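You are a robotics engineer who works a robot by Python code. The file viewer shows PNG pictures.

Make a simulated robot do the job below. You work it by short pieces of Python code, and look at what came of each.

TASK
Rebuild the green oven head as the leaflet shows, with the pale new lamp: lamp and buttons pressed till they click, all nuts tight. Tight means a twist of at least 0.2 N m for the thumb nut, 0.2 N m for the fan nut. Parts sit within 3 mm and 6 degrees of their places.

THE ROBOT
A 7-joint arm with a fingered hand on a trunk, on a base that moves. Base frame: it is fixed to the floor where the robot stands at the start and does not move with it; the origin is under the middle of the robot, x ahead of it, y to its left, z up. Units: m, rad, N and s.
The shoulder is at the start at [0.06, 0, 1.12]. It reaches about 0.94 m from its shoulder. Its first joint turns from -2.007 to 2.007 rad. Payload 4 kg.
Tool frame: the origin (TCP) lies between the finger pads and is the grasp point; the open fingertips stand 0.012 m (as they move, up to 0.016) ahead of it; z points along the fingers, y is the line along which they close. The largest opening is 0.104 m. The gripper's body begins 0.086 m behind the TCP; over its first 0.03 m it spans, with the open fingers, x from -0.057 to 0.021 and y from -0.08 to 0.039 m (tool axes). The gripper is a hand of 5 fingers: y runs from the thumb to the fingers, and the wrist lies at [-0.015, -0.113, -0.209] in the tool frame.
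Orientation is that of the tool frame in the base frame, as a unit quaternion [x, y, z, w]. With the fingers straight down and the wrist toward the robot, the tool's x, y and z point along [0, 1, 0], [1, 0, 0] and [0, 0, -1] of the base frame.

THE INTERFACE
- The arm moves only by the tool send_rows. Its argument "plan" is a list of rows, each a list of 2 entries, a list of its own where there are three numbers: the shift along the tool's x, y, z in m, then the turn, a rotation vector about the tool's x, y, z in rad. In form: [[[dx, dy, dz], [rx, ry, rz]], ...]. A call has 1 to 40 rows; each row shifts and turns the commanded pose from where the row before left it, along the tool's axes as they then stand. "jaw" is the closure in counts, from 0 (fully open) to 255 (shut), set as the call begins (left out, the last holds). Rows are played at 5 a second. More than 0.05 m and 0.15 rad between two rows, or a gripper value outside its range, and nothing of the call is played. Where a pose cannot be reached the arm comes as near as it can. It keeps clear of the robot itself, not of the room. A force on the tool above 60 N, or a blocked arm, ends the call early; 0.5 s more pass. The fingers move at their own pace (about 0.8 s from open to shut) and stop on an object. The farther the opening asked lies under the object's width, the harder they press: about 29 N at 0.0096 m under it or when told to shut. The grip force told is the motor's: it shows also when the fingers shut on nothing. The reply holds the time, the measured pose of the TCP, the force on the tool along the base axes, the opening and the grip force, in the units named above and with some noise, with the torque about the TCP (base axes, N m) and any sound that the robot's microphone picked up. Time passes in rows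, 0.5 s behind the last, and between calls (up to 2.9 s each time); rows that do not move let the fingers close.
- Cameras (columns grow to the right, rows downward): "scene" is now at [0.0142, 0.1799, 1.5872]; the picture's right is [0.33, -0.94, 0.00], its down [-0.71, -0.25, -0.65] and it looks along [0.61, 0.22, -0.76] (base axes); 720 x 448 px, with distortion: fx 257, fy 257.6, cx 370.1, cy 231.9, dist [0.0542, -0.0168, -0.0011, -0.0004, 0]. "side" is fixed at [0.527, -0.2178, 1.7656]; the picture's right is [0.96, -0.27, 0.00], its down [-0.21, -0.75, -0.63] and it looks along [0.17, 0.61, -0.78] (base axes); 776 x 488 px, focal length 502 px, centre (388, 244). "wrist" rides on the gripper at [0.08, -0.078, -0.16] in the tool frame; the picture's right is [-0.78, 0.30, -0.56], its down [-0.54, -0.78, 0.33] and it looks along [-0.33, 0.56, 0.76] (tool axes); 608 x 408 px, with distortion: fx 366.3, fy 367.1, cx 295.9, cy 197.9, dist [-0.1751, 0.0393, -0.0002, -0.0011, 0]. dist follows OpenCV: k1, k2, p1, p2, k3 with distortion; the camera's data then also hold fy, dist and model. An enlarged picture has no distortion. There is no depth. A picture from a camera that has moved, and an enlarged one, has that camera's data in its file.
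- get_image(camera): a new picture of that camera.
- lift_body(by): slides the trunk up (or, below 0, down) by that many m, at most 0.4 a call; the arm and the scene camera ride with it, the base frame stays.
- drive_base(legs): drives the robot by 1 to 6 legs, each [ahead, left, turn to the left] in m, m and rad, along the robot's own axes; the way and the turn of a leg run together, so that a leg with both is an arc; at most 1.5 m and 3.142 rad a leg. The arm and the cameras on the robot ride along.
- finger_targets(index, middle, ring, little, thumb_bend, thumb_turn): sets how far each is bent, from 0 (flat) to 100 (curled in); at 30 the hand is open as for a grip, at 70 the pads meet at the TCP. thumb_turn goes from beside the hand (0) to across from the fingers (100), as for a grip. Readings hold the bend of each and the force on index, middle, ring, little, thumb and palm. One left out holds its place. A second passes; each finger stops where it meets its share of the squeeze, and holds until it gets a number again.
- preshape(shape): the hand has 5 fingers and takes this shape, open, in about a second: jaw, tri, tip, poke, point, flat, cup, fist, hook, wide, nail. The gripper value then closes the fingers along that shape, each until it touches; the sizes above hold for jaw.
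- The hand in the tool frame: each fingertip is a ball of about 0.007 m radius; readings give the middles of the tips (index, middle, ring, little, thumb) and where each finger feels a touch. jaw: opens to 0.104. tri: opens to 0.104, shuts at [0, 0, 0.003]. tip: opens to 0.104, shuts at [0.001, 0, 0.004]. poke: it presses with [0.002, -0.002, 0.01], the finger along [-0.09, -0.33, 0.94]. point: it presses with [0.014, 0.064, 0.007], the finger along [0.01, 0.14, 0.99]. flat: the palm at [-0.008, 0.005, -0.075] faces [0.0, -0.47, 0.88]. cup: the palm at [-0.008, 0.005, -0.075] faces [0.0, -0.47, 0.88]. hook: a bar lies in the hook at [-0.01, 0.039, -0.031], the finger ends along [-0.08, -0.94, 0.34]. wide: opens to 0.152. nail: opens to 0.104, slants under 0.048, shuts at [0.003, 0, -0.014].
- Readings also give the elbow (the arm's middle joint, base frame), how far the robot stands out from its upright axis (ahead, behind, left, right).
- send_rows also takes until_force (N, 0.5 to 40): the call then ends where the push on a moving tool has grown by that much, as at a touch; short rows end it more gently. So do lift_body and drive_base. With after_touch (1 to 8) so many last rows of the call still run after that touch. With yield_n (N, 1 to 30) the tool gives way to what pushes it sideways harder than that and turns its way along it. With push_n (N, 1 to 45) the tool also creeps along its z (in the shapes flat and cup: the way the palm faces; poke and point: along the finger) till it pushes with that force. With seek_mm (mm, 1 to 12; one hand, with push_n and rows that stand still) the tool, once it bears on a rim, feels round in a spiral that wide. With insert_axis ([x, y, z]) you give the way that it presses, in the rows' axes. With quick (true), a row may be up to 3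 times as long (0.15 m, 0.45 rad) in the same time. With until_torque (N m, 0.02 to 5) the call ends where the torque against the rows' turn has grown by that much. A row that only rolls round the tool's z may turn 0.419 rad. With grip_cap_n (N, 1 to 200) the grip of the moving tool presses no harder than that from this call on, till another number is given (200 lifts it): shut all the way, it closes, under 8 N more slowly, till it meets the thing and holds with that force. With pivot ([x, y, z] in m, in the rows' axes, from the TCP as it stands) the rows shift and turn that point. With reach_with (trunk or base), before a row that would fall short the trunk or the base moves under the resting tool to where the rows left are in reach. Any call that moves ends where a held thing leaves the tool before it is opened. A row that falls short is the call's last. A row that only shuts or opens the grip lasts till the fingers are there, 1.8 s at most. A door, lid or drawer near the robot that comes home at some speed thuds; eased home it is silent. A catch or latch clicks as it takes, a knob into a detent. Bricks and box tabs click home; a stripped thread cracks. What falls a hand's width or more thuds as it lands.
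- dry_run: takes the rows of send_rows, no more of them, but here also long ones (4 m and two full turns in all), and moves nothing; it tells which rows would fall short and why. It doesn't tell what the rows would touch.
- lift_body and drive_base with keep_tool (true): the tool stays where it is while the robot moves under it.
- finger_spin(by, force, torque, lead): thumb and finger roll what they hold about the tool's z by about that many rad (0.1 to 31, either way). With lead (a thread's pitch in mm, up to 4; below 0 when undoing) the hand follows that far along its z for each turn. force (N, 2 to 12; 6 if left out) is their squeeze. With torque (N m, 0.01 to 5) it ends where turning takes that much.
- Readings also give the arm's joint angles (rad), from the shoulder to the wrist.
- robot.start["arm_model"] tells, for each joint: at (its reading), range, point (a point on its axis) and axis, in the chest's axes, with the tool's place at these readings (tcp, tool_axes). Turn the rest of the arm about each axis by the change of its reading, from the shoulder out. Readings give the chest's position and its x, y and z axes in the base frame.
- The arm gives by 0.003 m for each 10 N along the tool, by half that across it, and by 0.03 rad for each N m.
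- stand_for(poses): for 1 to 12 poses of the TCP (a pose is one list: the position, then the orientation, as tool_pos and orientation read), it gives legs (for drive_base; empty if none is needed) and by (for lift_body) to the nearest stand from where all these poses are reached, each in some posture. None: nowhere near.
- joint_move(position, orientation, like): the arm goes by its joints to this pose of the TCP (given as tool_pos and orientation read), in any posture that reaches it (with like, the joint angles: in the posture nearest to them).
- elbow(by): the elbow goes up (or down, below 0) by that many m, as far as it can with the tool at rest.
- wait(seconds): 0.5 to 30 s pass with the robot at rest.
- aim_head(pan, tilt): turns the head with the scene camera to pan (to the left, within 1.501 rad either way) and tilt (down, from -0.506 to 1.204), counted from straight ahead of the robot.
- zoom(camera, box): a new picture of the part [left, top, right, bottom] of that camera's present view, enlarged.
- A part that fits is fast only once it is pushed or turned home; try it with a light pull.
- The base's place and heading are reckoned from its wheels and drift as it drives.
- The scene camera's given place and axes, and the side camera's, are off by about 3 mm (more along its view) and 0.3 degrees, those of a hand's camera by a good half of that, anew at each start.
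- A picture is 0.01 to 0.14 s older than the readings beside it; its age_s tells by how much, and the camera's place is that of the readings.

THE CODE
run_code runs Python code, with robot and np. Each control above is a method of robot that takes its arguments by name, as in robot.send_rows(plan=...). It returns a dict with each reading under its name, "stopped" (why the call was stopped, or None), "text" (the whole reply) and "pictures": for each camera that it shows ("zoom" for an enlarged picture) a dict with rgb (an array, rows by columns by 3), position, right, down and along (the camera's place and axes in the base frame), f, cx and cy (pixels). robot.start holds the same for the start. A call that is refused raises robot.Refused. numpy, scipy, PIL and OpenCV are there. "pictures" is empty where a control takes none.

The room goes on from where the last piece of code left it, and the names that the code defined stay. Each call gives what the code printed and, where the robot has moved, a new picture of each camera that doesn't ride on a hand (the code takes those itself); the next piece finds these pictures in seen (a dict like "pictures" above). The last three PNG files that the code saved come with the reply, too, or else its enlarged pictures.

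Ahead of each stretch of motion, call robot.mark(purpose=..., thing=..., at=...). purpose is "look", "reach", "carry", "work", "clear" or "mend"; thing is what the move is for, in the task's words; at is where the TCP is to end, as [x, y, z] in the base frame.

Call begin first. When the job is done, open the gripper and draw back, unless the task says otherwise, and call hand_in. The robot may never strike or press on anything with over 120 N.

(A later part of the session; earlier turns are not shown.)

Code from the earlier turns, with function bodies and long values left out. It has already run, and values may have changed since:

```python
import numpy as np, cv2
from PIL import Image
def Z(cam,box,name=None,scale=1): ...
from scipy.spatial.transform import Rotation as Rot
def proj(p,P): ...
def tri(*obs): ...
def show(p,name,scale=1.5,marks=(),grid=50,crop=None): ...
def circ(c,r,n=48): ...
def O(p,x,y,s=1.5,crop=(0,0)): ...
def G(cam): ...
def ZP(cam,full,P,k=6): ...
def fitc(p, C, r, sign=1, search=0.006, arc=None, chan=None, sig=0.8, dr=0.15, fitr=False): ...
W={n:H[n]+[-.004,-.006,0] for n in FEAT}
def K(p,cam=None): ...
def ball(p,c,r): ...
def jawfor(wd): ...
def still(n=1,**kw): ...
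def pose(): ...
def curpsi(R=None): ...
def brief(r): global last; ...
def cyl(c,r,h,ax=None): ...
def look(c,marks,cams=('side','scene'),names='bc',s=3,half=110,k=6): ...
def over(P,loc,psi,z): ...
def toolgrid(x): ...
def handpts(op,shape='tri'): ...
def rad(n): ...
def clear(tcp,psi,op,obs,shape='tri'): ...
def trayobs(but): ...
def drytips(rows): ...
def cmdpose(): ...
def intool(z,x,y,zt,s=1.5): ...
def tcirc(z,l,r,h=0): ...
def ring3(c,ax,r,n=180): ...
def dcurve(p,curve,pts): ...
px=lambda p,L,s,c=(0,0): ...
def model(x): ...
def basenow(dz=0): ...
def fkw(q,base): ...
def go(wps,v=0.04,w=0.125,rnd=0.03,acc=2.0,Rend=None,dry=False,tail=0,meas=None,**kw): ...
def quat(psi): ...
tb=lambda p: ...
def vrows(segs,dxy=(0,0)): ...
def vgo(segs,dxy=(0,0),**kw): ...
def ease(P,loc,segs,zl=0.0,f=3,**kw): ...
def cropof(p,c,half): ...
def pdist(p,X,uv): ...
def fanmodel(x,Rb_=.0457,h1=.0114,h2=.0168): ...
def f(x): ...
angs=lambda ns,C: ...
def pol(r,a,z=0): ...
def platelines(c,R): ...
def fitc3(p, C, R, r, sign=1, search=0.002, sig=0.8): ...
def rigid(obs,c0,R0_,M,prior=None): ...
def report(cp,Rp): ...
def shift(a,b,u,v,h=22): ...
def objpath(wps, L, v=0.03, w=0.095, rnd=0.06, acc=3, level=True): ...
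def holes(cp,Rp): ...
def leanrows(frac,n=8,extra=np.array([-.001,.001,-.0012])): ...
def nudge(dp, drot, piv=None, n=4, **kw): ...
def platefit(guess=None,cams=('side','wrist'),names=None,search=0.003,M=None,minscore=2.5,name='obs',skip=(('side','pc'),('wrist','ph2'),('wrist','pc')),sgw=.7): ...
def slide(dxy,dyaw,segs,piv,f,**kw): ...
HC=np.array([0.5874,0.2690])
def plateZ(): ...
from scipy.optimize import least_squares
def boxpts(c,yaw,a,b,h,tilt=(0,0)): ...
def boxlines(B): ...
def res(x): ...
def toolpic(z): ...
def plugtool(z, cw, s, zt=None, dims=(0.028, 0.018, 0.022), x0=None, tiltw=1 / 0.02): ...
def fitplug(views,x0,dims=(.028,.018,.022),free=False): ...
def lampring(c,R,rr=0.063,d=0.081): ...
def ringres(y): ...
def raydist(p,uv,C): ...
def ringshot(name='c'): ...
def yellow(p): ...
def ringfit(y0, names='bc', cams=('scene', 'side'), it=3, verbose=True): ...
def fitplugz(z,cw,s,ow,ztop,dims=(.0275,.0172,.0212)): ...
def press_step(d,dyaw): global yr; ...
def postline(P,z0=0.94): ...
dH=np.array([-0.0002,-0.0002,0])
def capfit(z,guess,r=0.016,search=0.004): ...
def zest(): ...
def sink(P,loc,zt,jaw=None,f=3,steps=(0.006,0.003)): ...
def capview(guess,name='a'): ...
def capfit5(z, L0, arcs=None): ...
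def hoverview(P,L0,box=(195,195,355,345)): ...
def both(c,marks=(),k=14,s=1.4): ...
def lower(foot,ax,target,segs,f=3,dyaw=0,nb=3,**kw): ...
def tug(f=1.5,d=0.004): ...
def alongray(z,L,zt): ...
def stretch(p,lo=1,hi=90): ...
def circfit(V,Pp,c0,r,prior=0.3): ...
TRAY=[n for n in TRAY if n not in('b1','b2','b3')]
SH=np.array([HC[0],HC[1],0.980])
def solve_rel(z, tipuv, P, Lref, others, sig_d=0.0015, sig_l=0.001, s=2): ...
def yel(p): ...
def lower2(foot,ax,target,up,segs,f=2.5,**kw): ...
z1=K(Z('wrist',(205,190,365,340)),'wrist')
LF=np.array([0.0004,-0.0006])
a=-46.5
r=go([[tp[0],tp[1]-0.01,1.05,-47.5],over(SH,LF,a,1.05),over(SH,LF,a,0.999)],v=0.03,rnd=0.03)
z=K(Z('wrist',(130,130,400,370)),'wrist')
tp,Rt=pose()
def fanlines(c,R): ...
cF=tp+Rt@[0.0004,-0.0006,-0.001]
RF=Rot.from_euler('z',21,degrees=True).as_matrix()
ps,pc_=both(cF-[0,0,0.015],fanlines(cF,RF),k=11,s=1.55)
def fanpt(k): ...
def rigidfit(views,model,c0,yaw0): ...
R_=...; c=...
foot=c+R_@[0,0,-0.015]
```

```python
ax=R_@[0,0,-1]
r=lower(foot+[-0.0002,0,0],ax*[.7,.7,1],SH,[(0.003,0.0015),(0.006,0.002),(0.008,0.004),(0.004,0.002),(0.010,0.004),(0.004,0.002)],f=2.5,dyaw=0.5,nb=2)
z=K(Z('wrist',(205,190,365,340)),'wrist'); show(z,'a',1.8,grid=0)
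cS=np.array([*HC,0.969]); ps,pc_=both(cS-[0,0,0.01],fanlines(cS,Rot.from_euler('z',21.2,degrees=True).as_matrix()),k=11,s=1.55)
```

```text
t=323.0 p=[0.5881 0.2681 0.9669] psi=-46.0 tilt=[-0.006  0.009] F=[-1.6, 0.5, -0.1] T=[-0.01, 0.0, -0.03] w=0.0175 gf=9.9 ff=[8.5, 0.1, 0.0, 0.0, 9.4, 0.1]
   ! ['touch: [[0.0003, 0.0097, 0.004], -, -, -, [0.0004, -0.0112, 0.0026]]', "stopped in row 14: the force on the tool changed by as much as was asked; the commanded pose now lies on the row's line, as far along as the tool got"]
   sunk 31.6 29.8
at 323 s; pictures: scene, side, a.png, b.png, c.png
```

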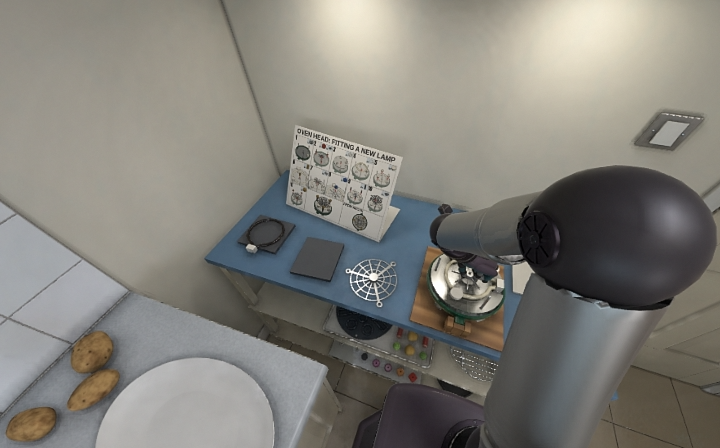

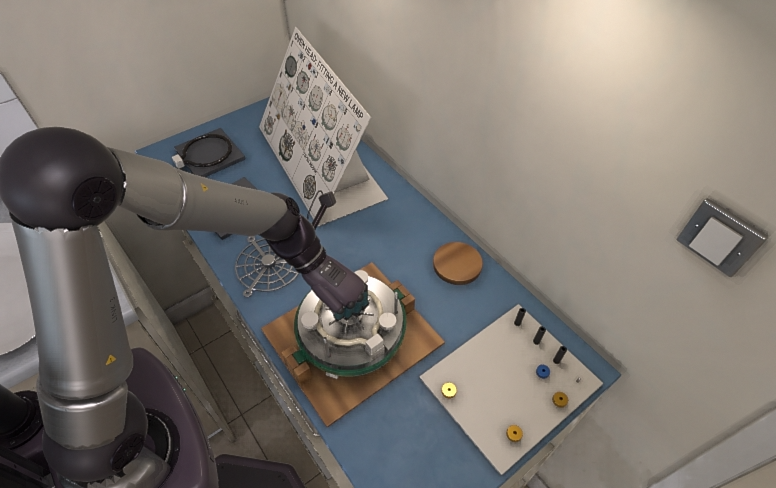

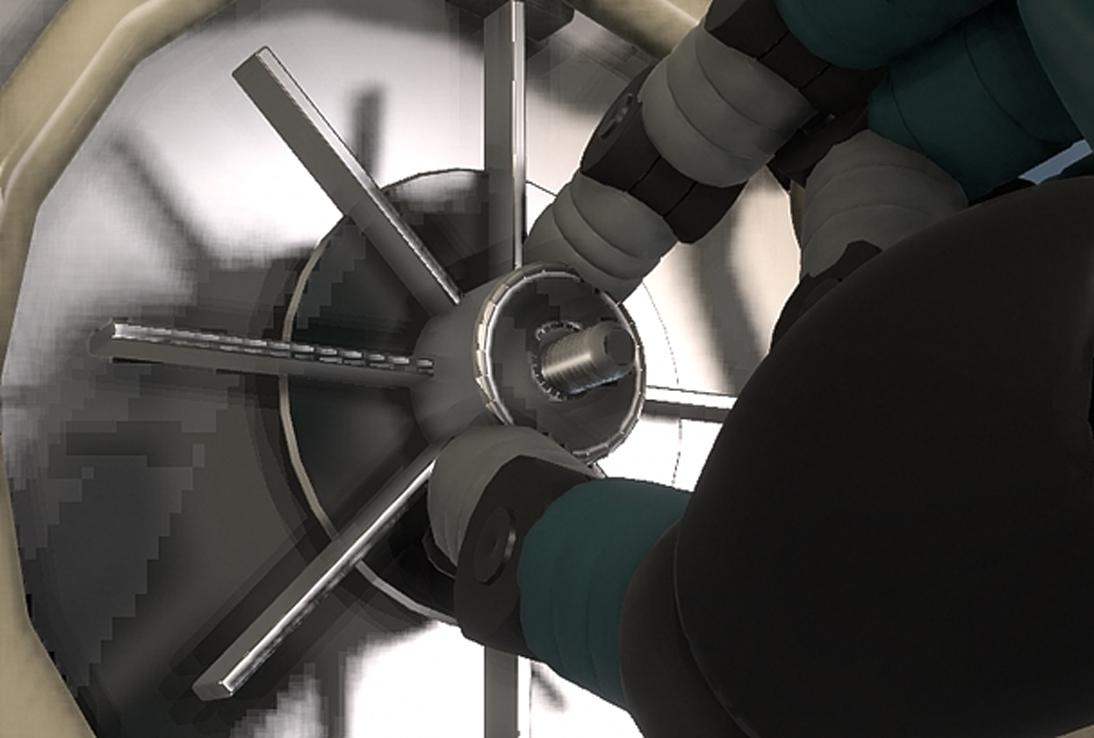

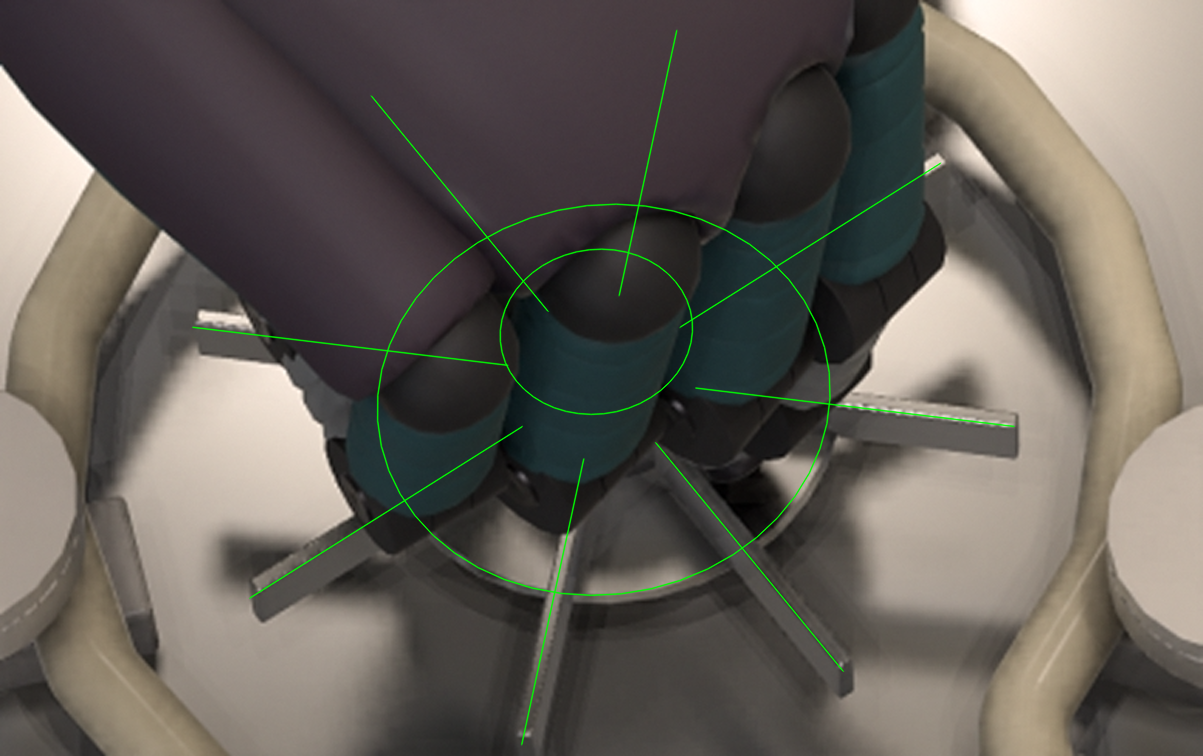

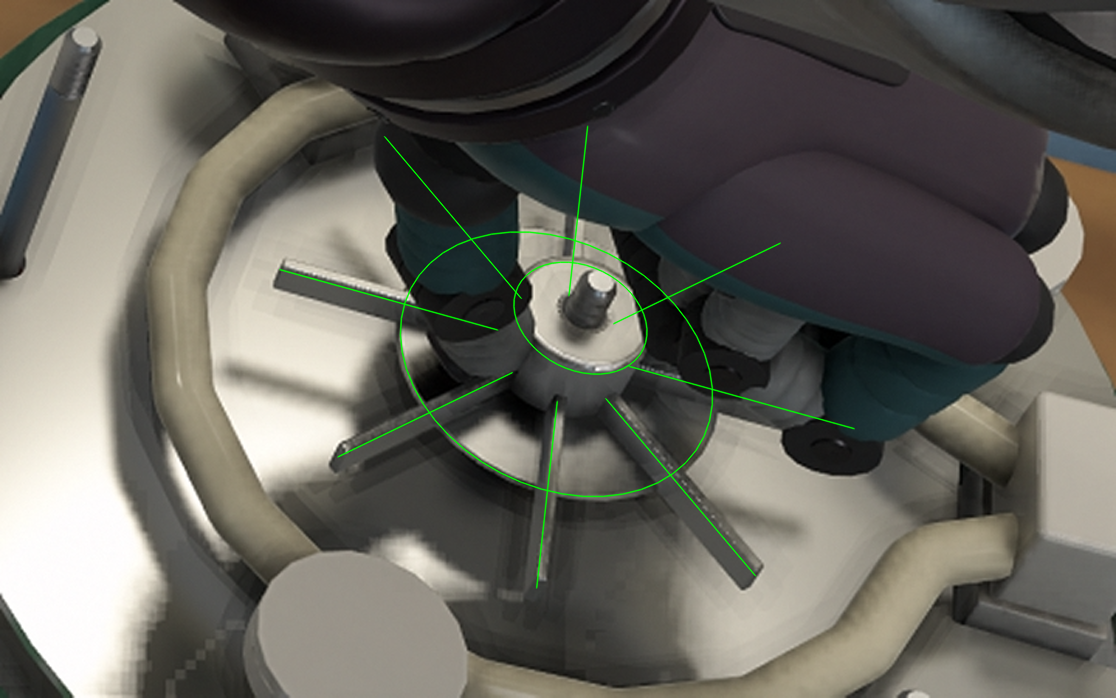

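```python
robot.mark(purpose='clear',thing='silver fan',at=[0.588,0.268,1.04])
r=still(1,jaw=jawfor(0.033))
TRAY=[n for n in TRAY if n!='sleeve']
print([(a,clear([W['blue'][0],W['blue'][1],0.881],a,0.036,trayobs('blue'),'tip')) for a in range(-80,51,10)])
print(rad('blue'),rad('n1'))
pb=K(ZP('side',K(G('side'),'side'),W['blue'],14)); show(pb,'b',1.5,grid=0,marks=[circ(W['blue'],rad('blue')),circ(W['blue']-[0,0,0.014],rad('blue'))])
z=K(Z('wrist',(205,190,365,340)),'wrist'); show(z,'a',1.5,grid=0)
```

```text
t=324.4 p=[0.588  0.2681 0.9667] psi=-46.0 tilt=[-0.006  0.009] F=[-0.5, 0.3, 0.2] T=[0.01, 0.0, -0.02] w=0.0341 gf=0.1 ff=[0.0, 0.0, 0.0, 0.1, 0.0, 0.1]
   ! ['mean force: [-0.24, 0.05, 0.45]']
[(-80, [(8.1, 'n3'), (18.6, 't2')]), (-70, [(10.4, 'n3'), (24.8, 't2')]), (-60, [(14.1, 'n3'), (29.0, 't3')]), (-50, [(18.6, 'n3'), (23.6, 't3')]), (-40, [(17.9, 't3'), (23.4, 'n3')]), (-30, [(11.6, 't3'), (23.9, 'pin')]), (-20, [(5.3, 't3'), (25.3, 'n3')]), (-10, [(-0.8, 't3'), (26.6, 'n3')]), (0, [(-7.8, 't3'), (28.9, 'n3')]), (10, [(-10.5, 't3'), (31.0, 'n3')]), (20, [(-10.5, 't3'), (29.4, 't2')]), (30, [(-4.5, 't3'), (23.1, 't2')]), (40, [(-6.7, 't3'), (17.1, 't2')]), (50, [(-5.2, 't3'), (12.4, 't2')])]
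0.0133 0.0133
at 324 s; pictures: scene, side, b.png, a.png
```

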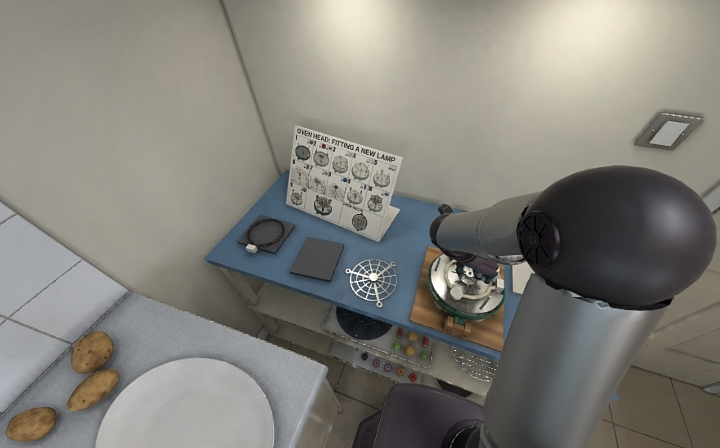

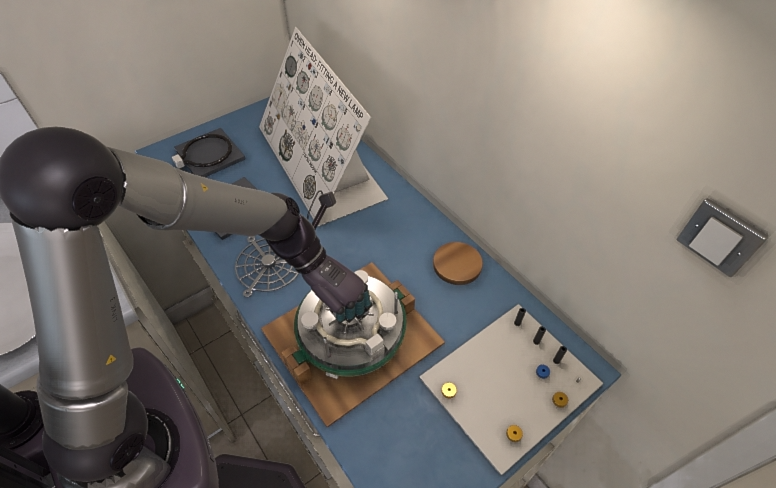

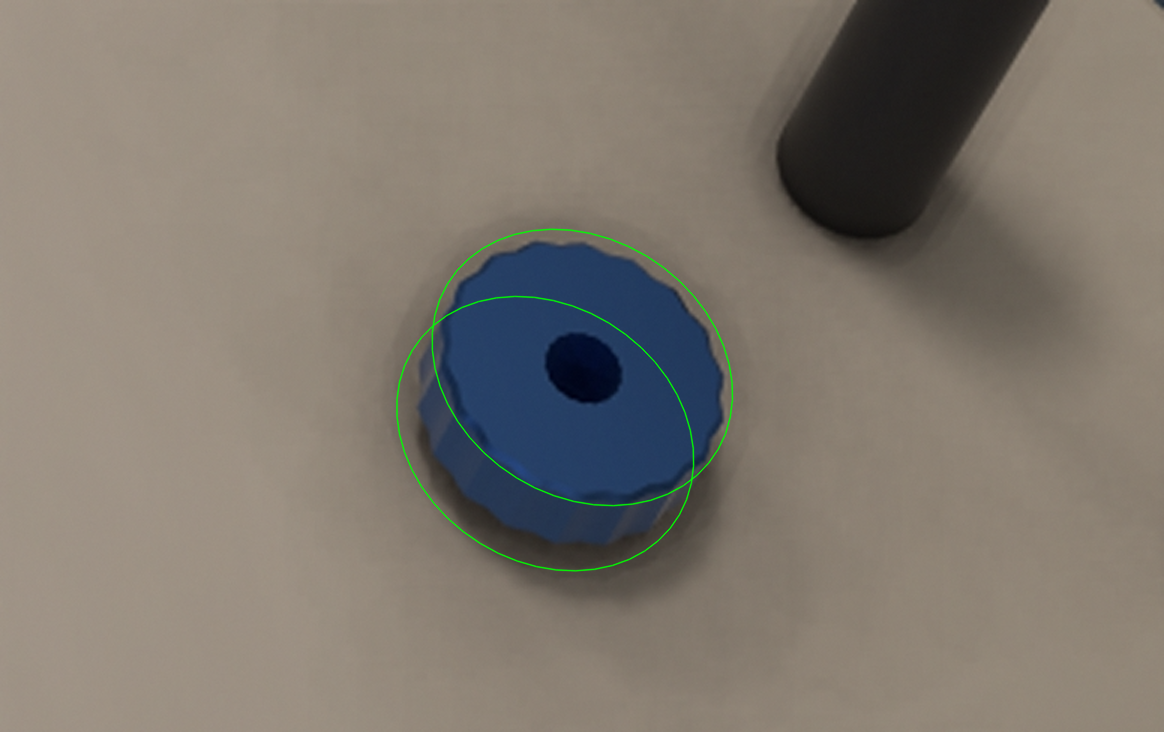

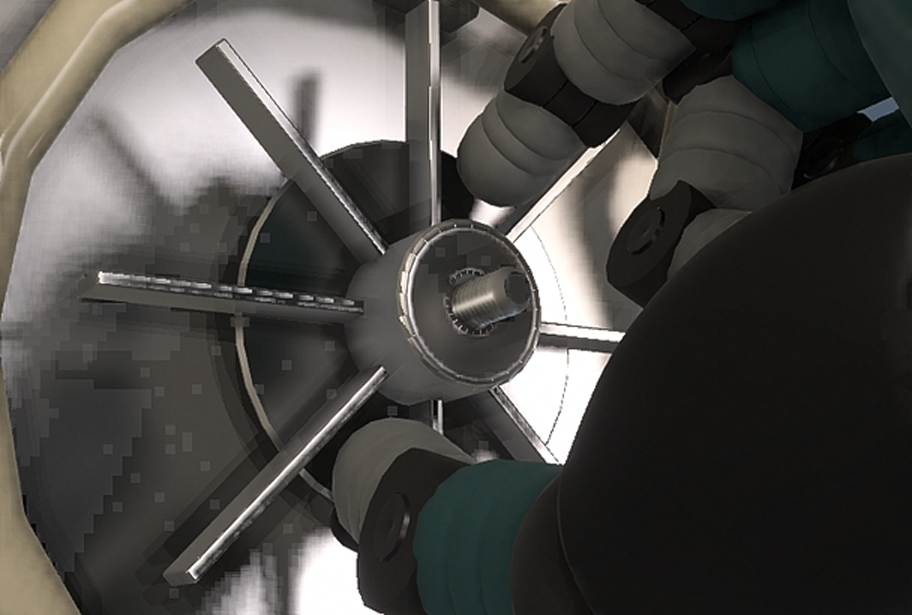

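```python
LN=np.array([0.0004,-0.0005]); a=-50; tp,Rt=pose(); nb=W['blue']
robot.mark(purpose='reach',thing='blue fan nut',at=[float(nb[0]),float(nb[1]),0.882])
r=go([[tp[0],tp[1],1.045,-46],[0.80,0.15,1.04,-48],over(nb,LN,a,0.98),over(nb,LN,a,0.906)],v=0.035,rnd=0.035)
z=K(Z('wrist',(205,215,345,335)),'wrist'); Xc,s_,rr=fitc(z,nb,0.0033,1,0.004,fitr=True); print(Xc,s_,rr,pose()[0])
show(z,'a',1.8,grid=0,marks=[circ(Xc,rr),circ(Xc,0.0122),circ(Xc-[0,0,0.010],0.0122)])
s2=ringshot('c')
```

```text
t=328.5 p=[0.9186 0.0875 0.9061] psi=-50.0 tilt=[0. 0.] F=[1.1, -0.3, 0.1] T=[0.01, 0.01, 0.01] w=0.0341 gf=0.2 ff=[0.1, 0.0, 0.0, 0.0, 0.1, 0.1]
   q [0.155, 1.077, -0.15, 1.009, -0.595, 0.791, 1.395]
[0.9168 0.0864 0.8833] 3.9958626976687146 0.003377467328621194 [0.9177 0.085  0.9062]
at 328 s; pictures: scene, side, a.png, c.png
```

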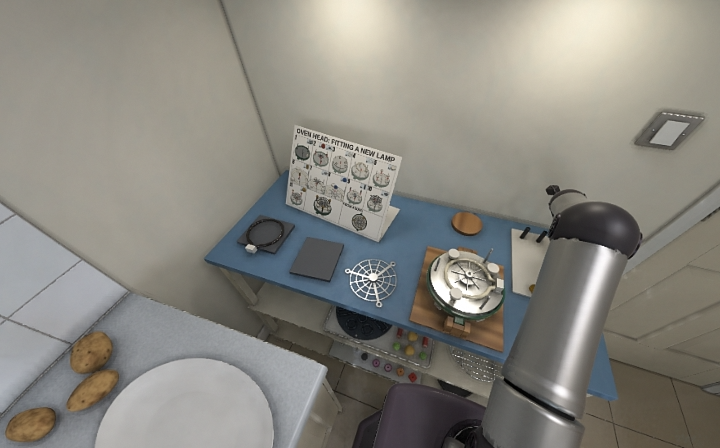

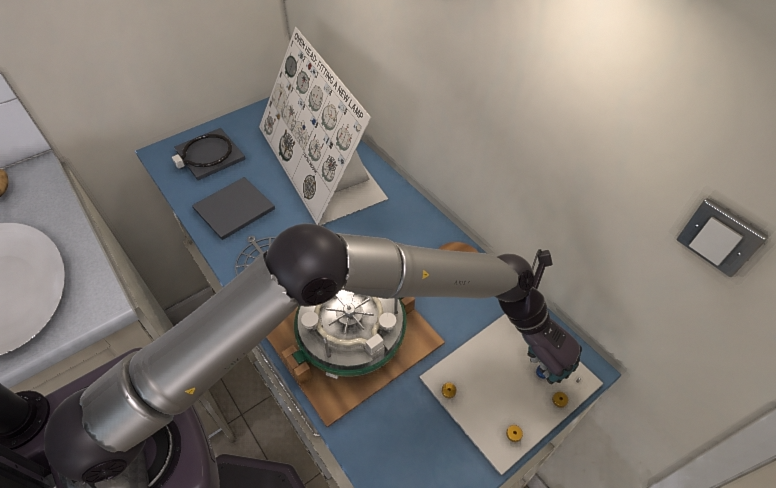

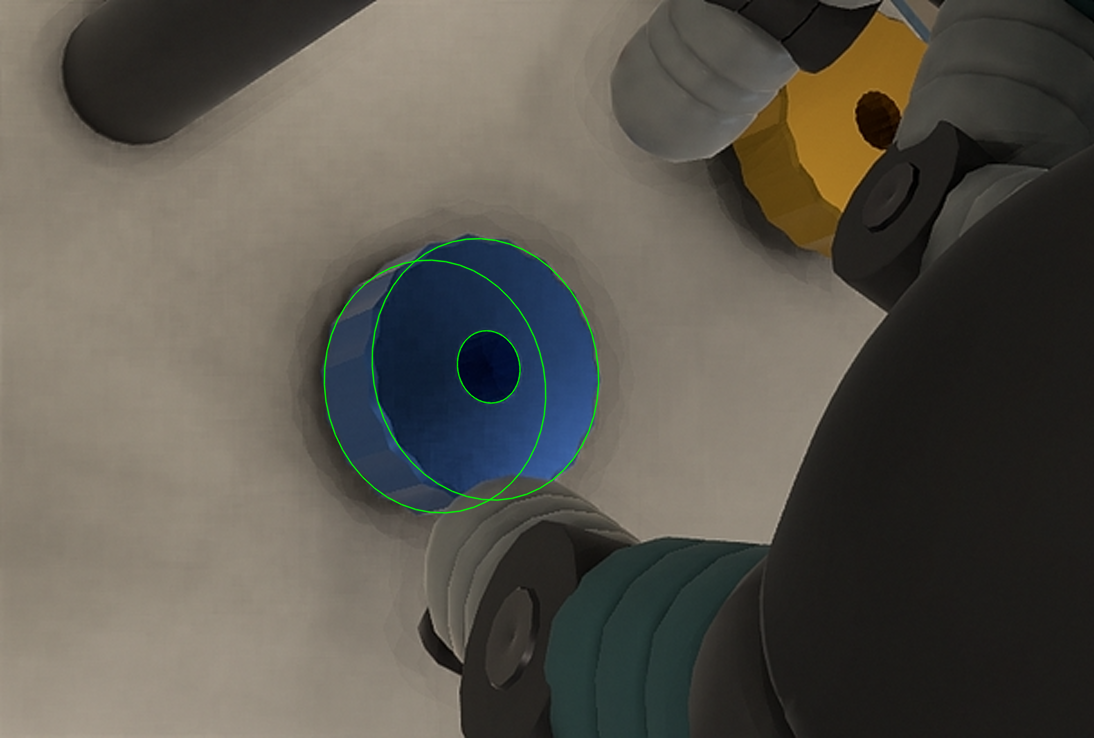

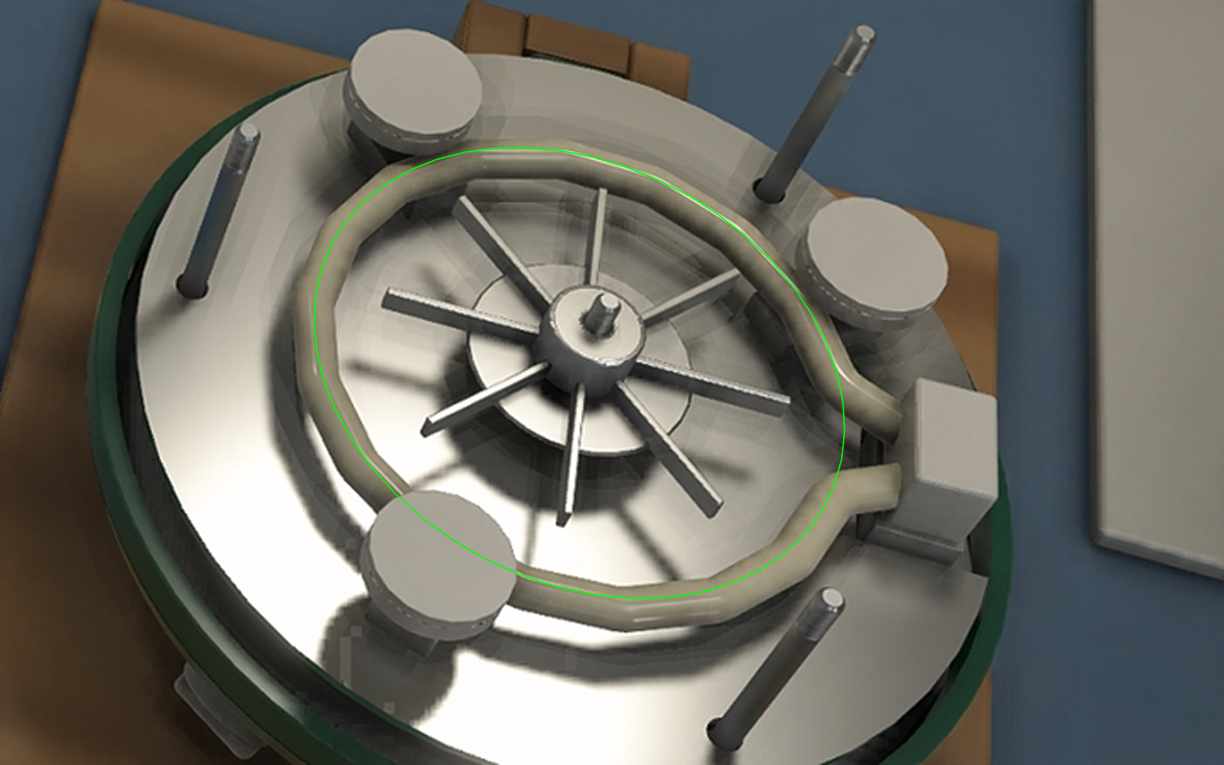

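```python
r=sink(Xc,LN,0.8820,jaw=jawfor(0.038),f=2.5)
def nutview(guess,name='a',R=0.0122,box=(215,205,355,325),search=0.003):
    z=K(Z('wrist',box),'wrist'); tp,Rt=pose(); X,s_,rr=fitc(z,guess,0.0033,1,search); print('nut in tool',(Rt.T@(X-tp)*1000).round(1),round(s_,1),'z',tp[2].round(4),last['tool_pos'][2])
    show(z,name,1.8,grid=0,marks=[circ(X,rr),circ(X,R),circ(X-[0,0,0.010],R)]+[ball(z,tp+Rt@np.array(t),.0065) for t in (last['fingertips'][0],last['fingertips'][4])]); return z,X,Rt.T@(X-tp)
z,Xc2,L=nutview(Xc); print(last['fingertips'])
```

```text
err [-0.91  0.75] down 24.3
t=330.1 p=[0.9173 0.0886 0.8818] psi=-50.0 tilt=[0. 0.] F=[-0.6, 0.9, 0.5] T=[0.02, -0.03, 0.0] w=0.0372 gf=0.1 ff=[0.0, 0.0, 0.0, 0.0, 0.0, 0.0]
nut in tool [-0.4  0.1 -0.5] 2.0 z 0.8828 0.8818
[[-0.0008, 0.026, 0.0035], [-0.0078, -0.0037, -0.0469], [-0.0247, -0.0072, -0.0553], [-0.0364, -0.0081, -0.0619], [0.0003, -0.0259, 0.0028]]
at 330 s; pictures: scene, side, a.png
```

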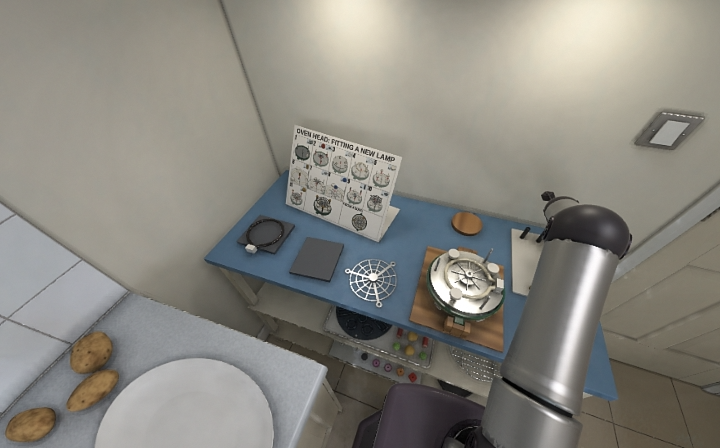

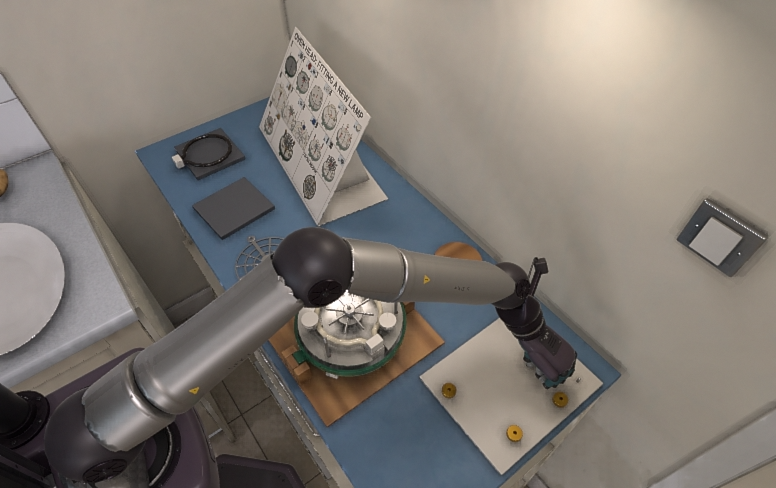

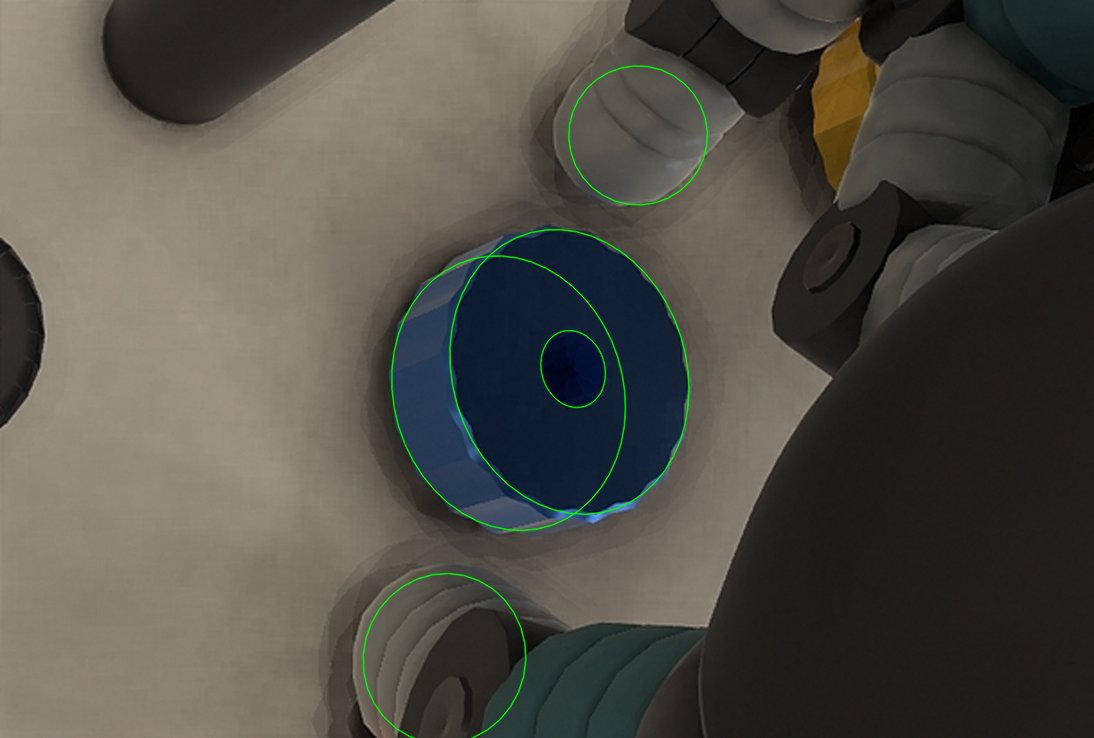

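```python
r=still(3,jaw=255,grip_cap_n=8); print(r['fingertips'])
z,Xc2,L=nutview(Xc2,'b')
assert r['finger_force']>5 and np.linalg.norm(L[:2])<0.002
robot.mark(purpose='carry',thing='blue fan nut',at=[float(SH[0]),float(SH[1]),0.992])
tp,Rt=pose(); a=-60
r=go([[tp[0],tp[1],0.96,-50],[tp[0]-0.12,tp[1]+0.06,1.045,-53],over(SH,L,a,1.045),over(SH,L,a,1.012)],v=0.035,rnd=0.03)
tp,Rt=pose(); z,Xc2,L=nutview(tp+Rt@L,'a',box=(205,215,335,325))
ps,pc_=both(SH+[0,0,0.015],[circ(SH,0.002),circ(Xc2,0.0033),circ(Xc2,0.0122)],k=18)
```

```text
t=332.0 p=[0.9173 0.0885 0.8817] psi=-50.0 tilt=[0. 0.] F=[0.3, -0.1, 0.2] T=[0.01, -0.03, 0.0] w=0.0191 gf=8.6 ff=[7.2, 0.1, 0.0, 0.1, 7.2, 0.0]
   ! ['mean force: [0.09, -0.1, -0.04]', 'touch: [[-0.0001, 0.0107, 0.0035], -, -, -, [0.0016, -0.0132, 0.0024]]']
[[-0.0005, 0.0148, 0.003], [-0.0087, -0.003, -0.0557], [-0.0247, -0.0066, -0.0629], [-0.0362, -0.007, -0.069], [0.0004, -0.0189, 0.0028]]
nut in tool [-0.6 -0.9 -0.6] 2.3 z 0.8827 0.8817
t=335.8 p=[0.5877 0.2695 1.0109] psi=-60.1 tilt=[ 0.001 -0.002] F=[-0.4, -0.1, 0.0] T=[0.01, 0.03, 0.0] w=0.0175 gf=7.6 ff=[6.9, 0.1, 0.0, 0.0, 7.0, 0.0]
   ! ['touch: [[0.001, 0.0097, 0.0039], -, -, -, [0.0015, -0.0132, 0.0032]]']
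   q [-0.475, 0.389, -0.101, 1.871, -0.658, 1.134, 2.147]
nut in tool [-0.2 -1.2 -0.6] 1.3 z 1.0119 1.0109
at 336 s; pictures: scene, side, a.png, b.png, c.png
```

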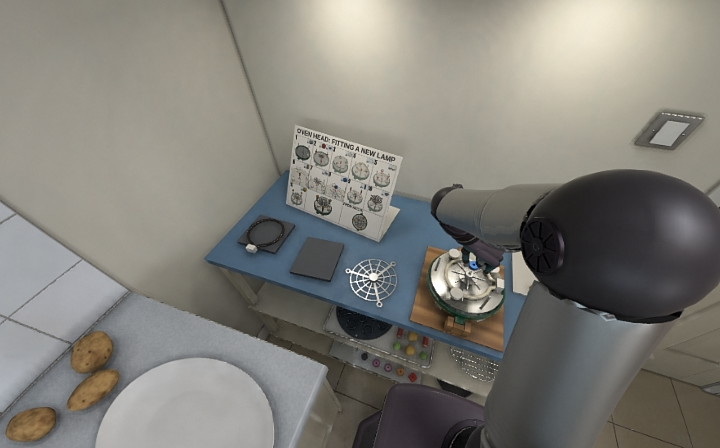

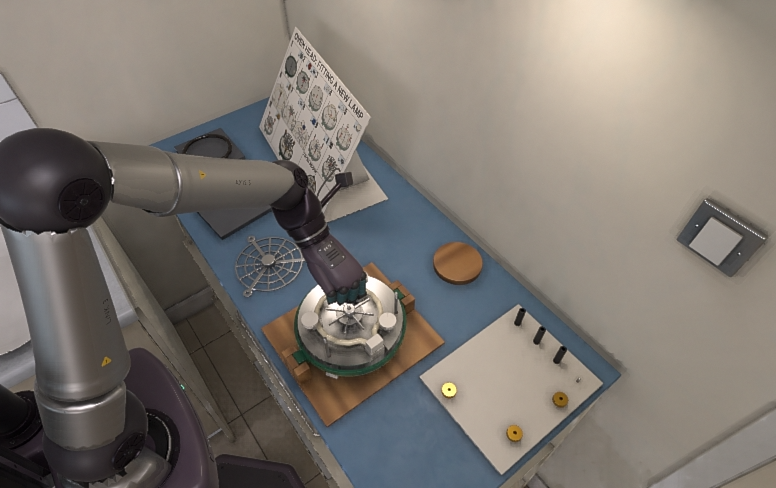

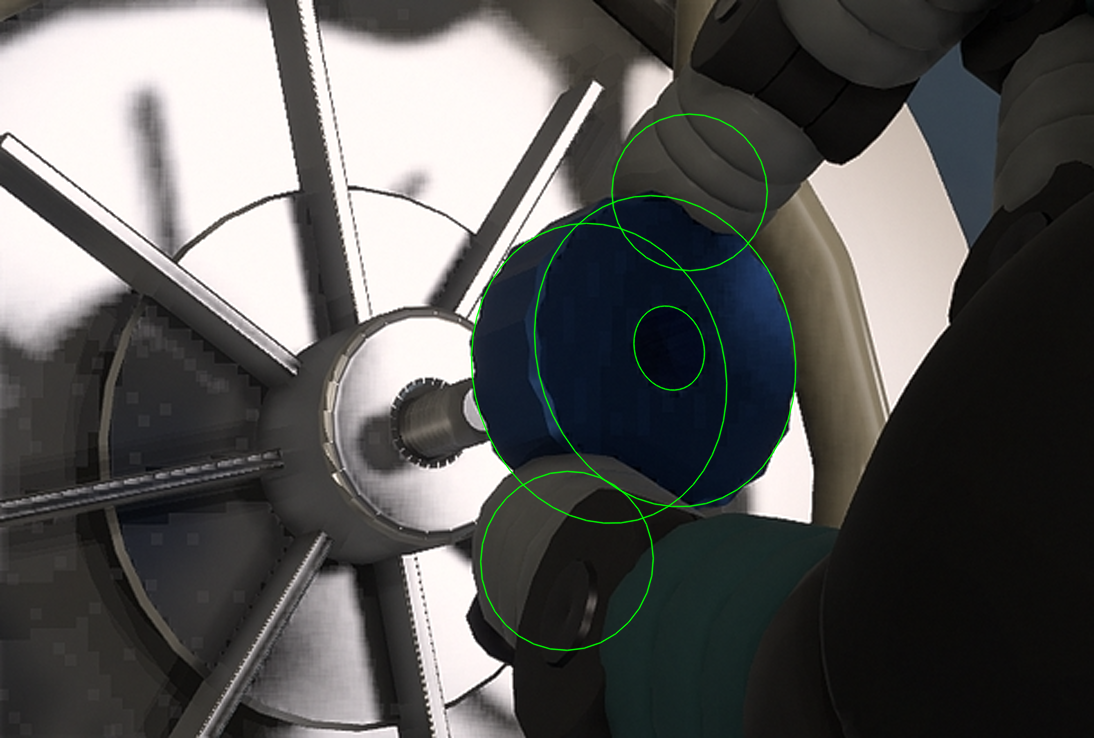

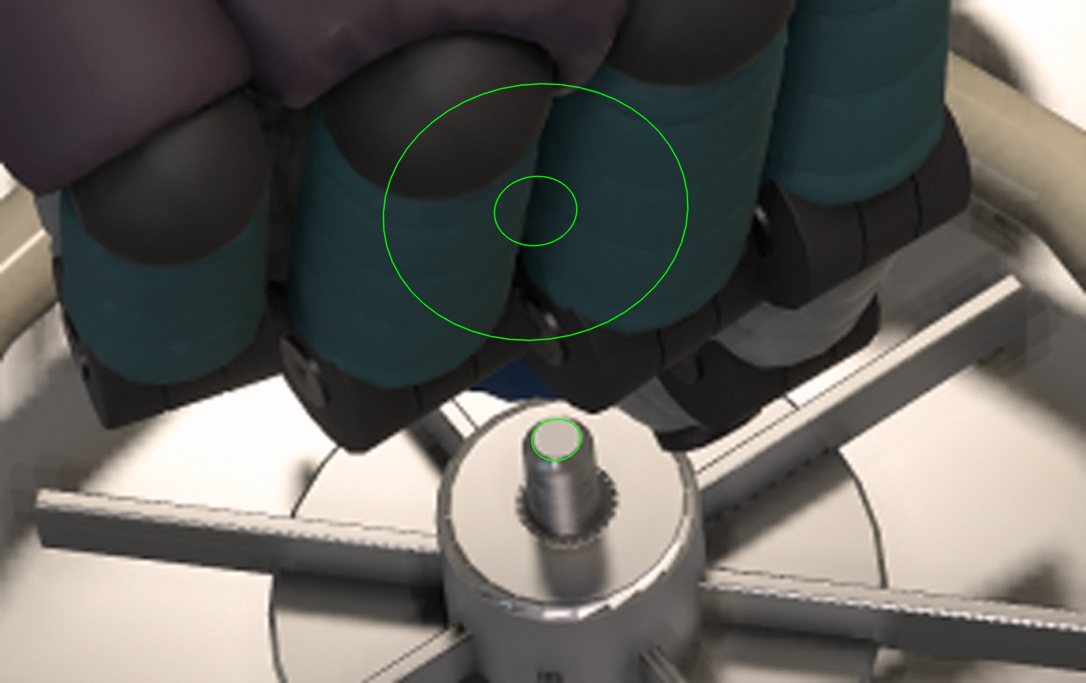

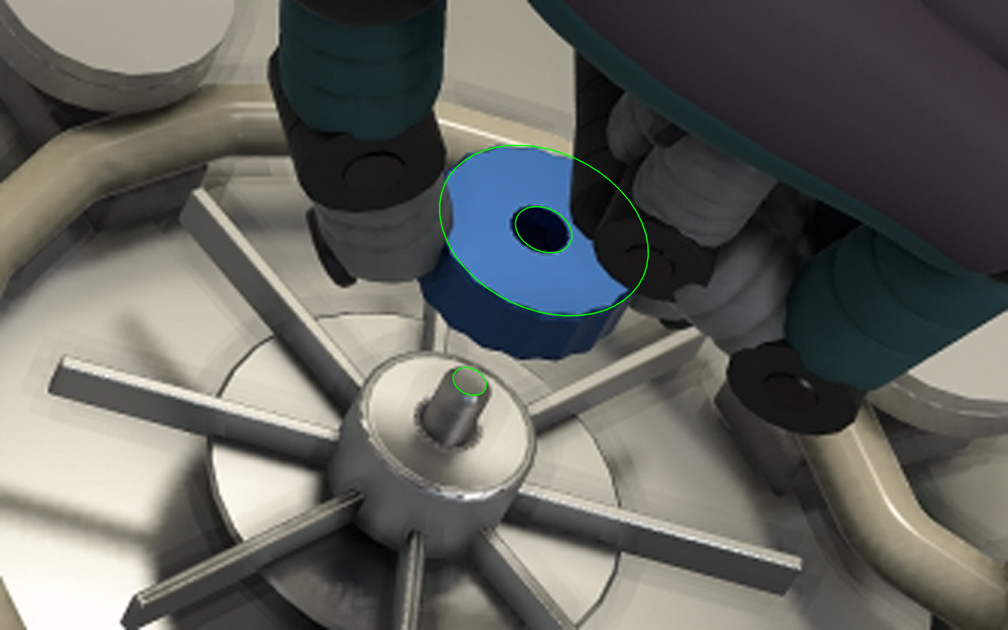

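```python
dl,Lt2=solve_rel(z,(483,409),SH,L,[(pc_,(541,229),1.4,0)],s=1.8)
top=tp+Rt@Lt2; foot=top+Rt@[0,0,0.014]; print('err',((SH-dl-foot)*1000).round(2))
gap=foot[2]-(SH-dl)[2]
r=lower(foot,Rt@[0,0,1.],SH-dl,[(gap-0.003,0.004)],f=2.5,nb=2)
def nutcheck(P,L,zn=None):
    tp,Rt=pose(); z,X,L2=nutview(tp+Rt@L,'a',box=(205,215,335,325))
    pc_=K(ZP('scene',K(G('scene'),'scene'),X,18)); Xs,s_,_=fitc(pc_,X,0.0033,1,0.004)
    T,e=tri((z,*proj(z,X)),(pc_,*proj(pc_,Xs))); print('scene off',((Xs-P)*1000).round(2),round(s_,1),'tri off',((T-P)*1000).round(2),'wrist off',((X-P)*1000).round(2))
    show(pc_,'c',1.4,grid=0,marks=[circ(Xs,0.0033),circ(P,0.002),circ([P[0],P[1],Xs[2]],0.0122)]); return z,pc_,X,Xs
z,pc_,X,Xs=nutcheck(SH,Lt2)
```

```text
hand error [-0.32  0.15  0.11] depth -0.07 [ 0.   0.   0.   0.  -0.2  0.1  0.1 -0.1]
err [ -0.28  -1.38 -18.64]
t=337.1 p=[0.5884 0.2676 0.9968] psi=-60.0 tilt=[-0.004  0.001] F=[0.5, 0.4, -0.4] T=[0.0, -0.01, -0.01] w=0.0175 gf=7.6 ff=[7.0, 0.0, 0.0, 0.1, 6.9, 0.0]
   ! ['touch: [[0.0003, 0.0107, 0.004], -, -, -, [0.0013, -0.0128, 0.003]]']
   sunk 14.1 14.9
nut in tool [-0.2 -1.3 -0.7] 0.6 z 0.997 0.9968
scene off [ 0.8   0.03 17.62] 6.8 tri off [ 0.61 -0.2  18.16] wrist off [ 0.63 -0.84 17.62]
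at 337 s; pictures: scene, side, a.png, c.png
```

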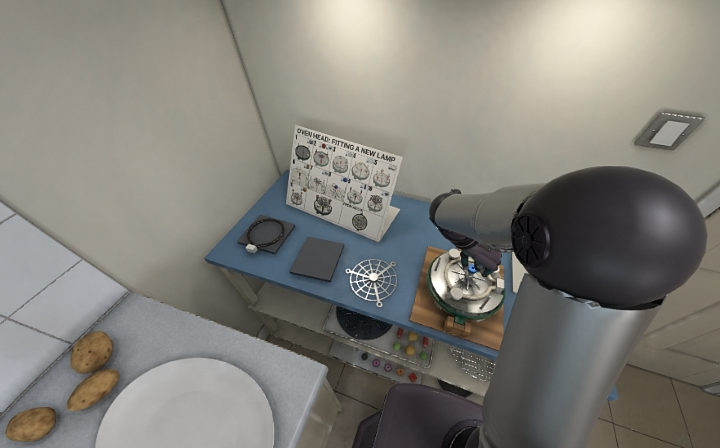

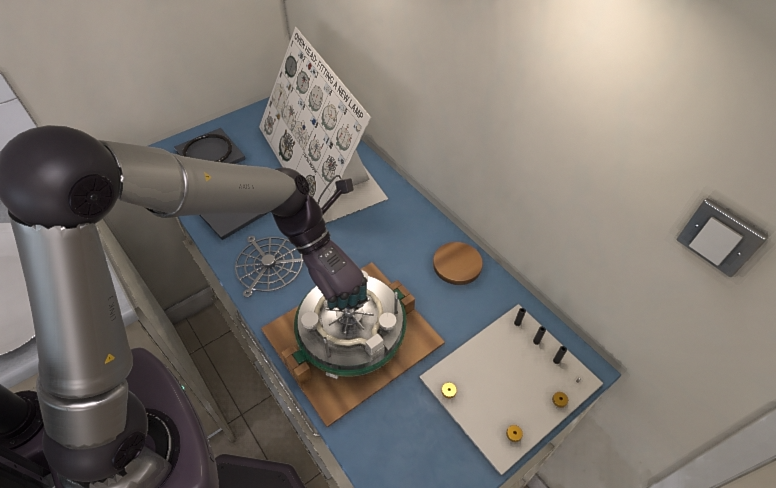

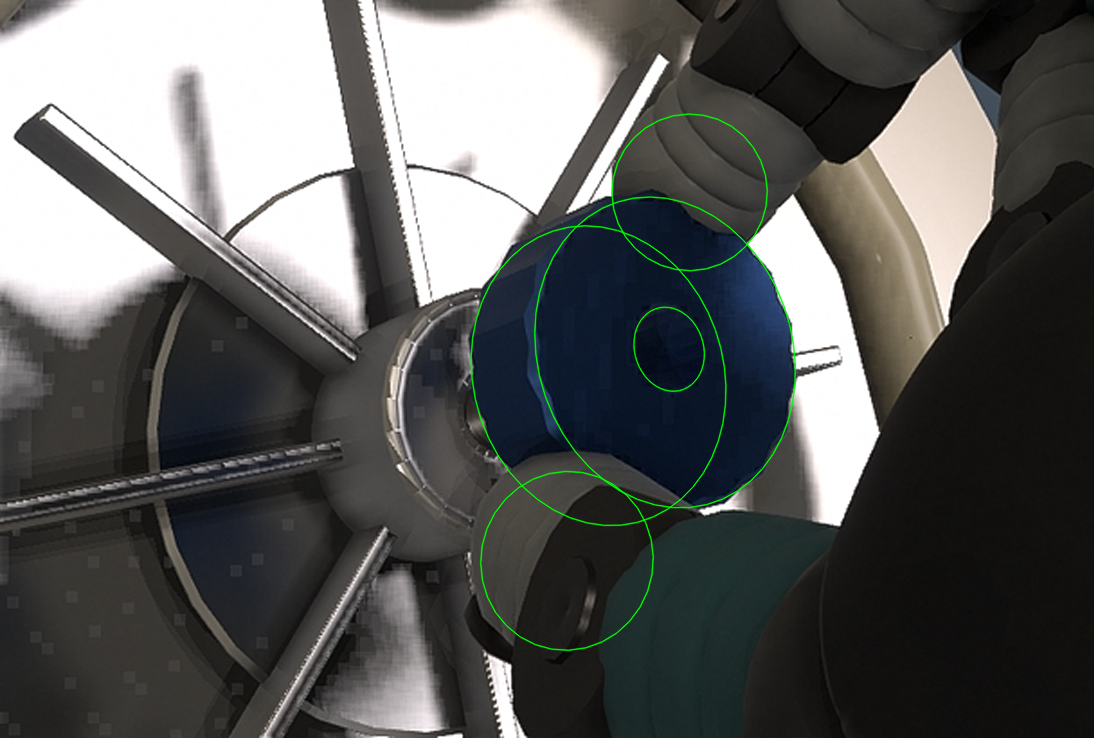

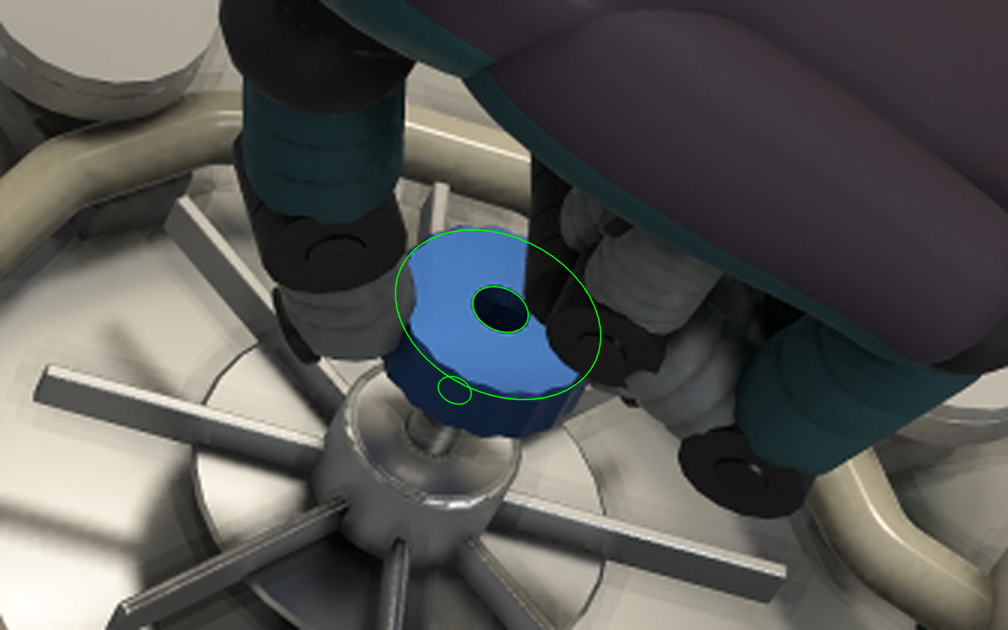

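```python
z0=last['tool_pos'][2]
r=vgo([(0.011,0.001)],dxy=(-0.0005,0.0001),until_force=2.5); print('sunk',(z0-r['tool_pos'][2])*1000)
z,pc_,X,Xs=nutcheck(SH,Lt2)
```

```text
t=339.6 p=[0.5878 0.2677 0.9865] psi=-60.0 tilt=[-0.004  0.001] F=[1.1, 0.3, 2.3] T=[-0.01, 0.0, 0.0] w=0.0171 gf=7.6 ff=[7.0, 0.1, 0.0, 0.0, 7.7, 0.0]
   ! ['touch: [[0.0005, 0.0099, 0.004], -, -, -, [0.0003, -0.013, 0.0028]]']
sunk 10.299999999999976
nut in tool [ 2.  -2.  -0.7] 0.4 z 0.9867 0.9865
scene off [0.43 0.02 7.36] 5.8 tri off [ 0.59 -0.18  7.45] wrist off [ 0.7  -0.5   7.36]
at 340 s; pictures: scene, side, a.png, c.png
```

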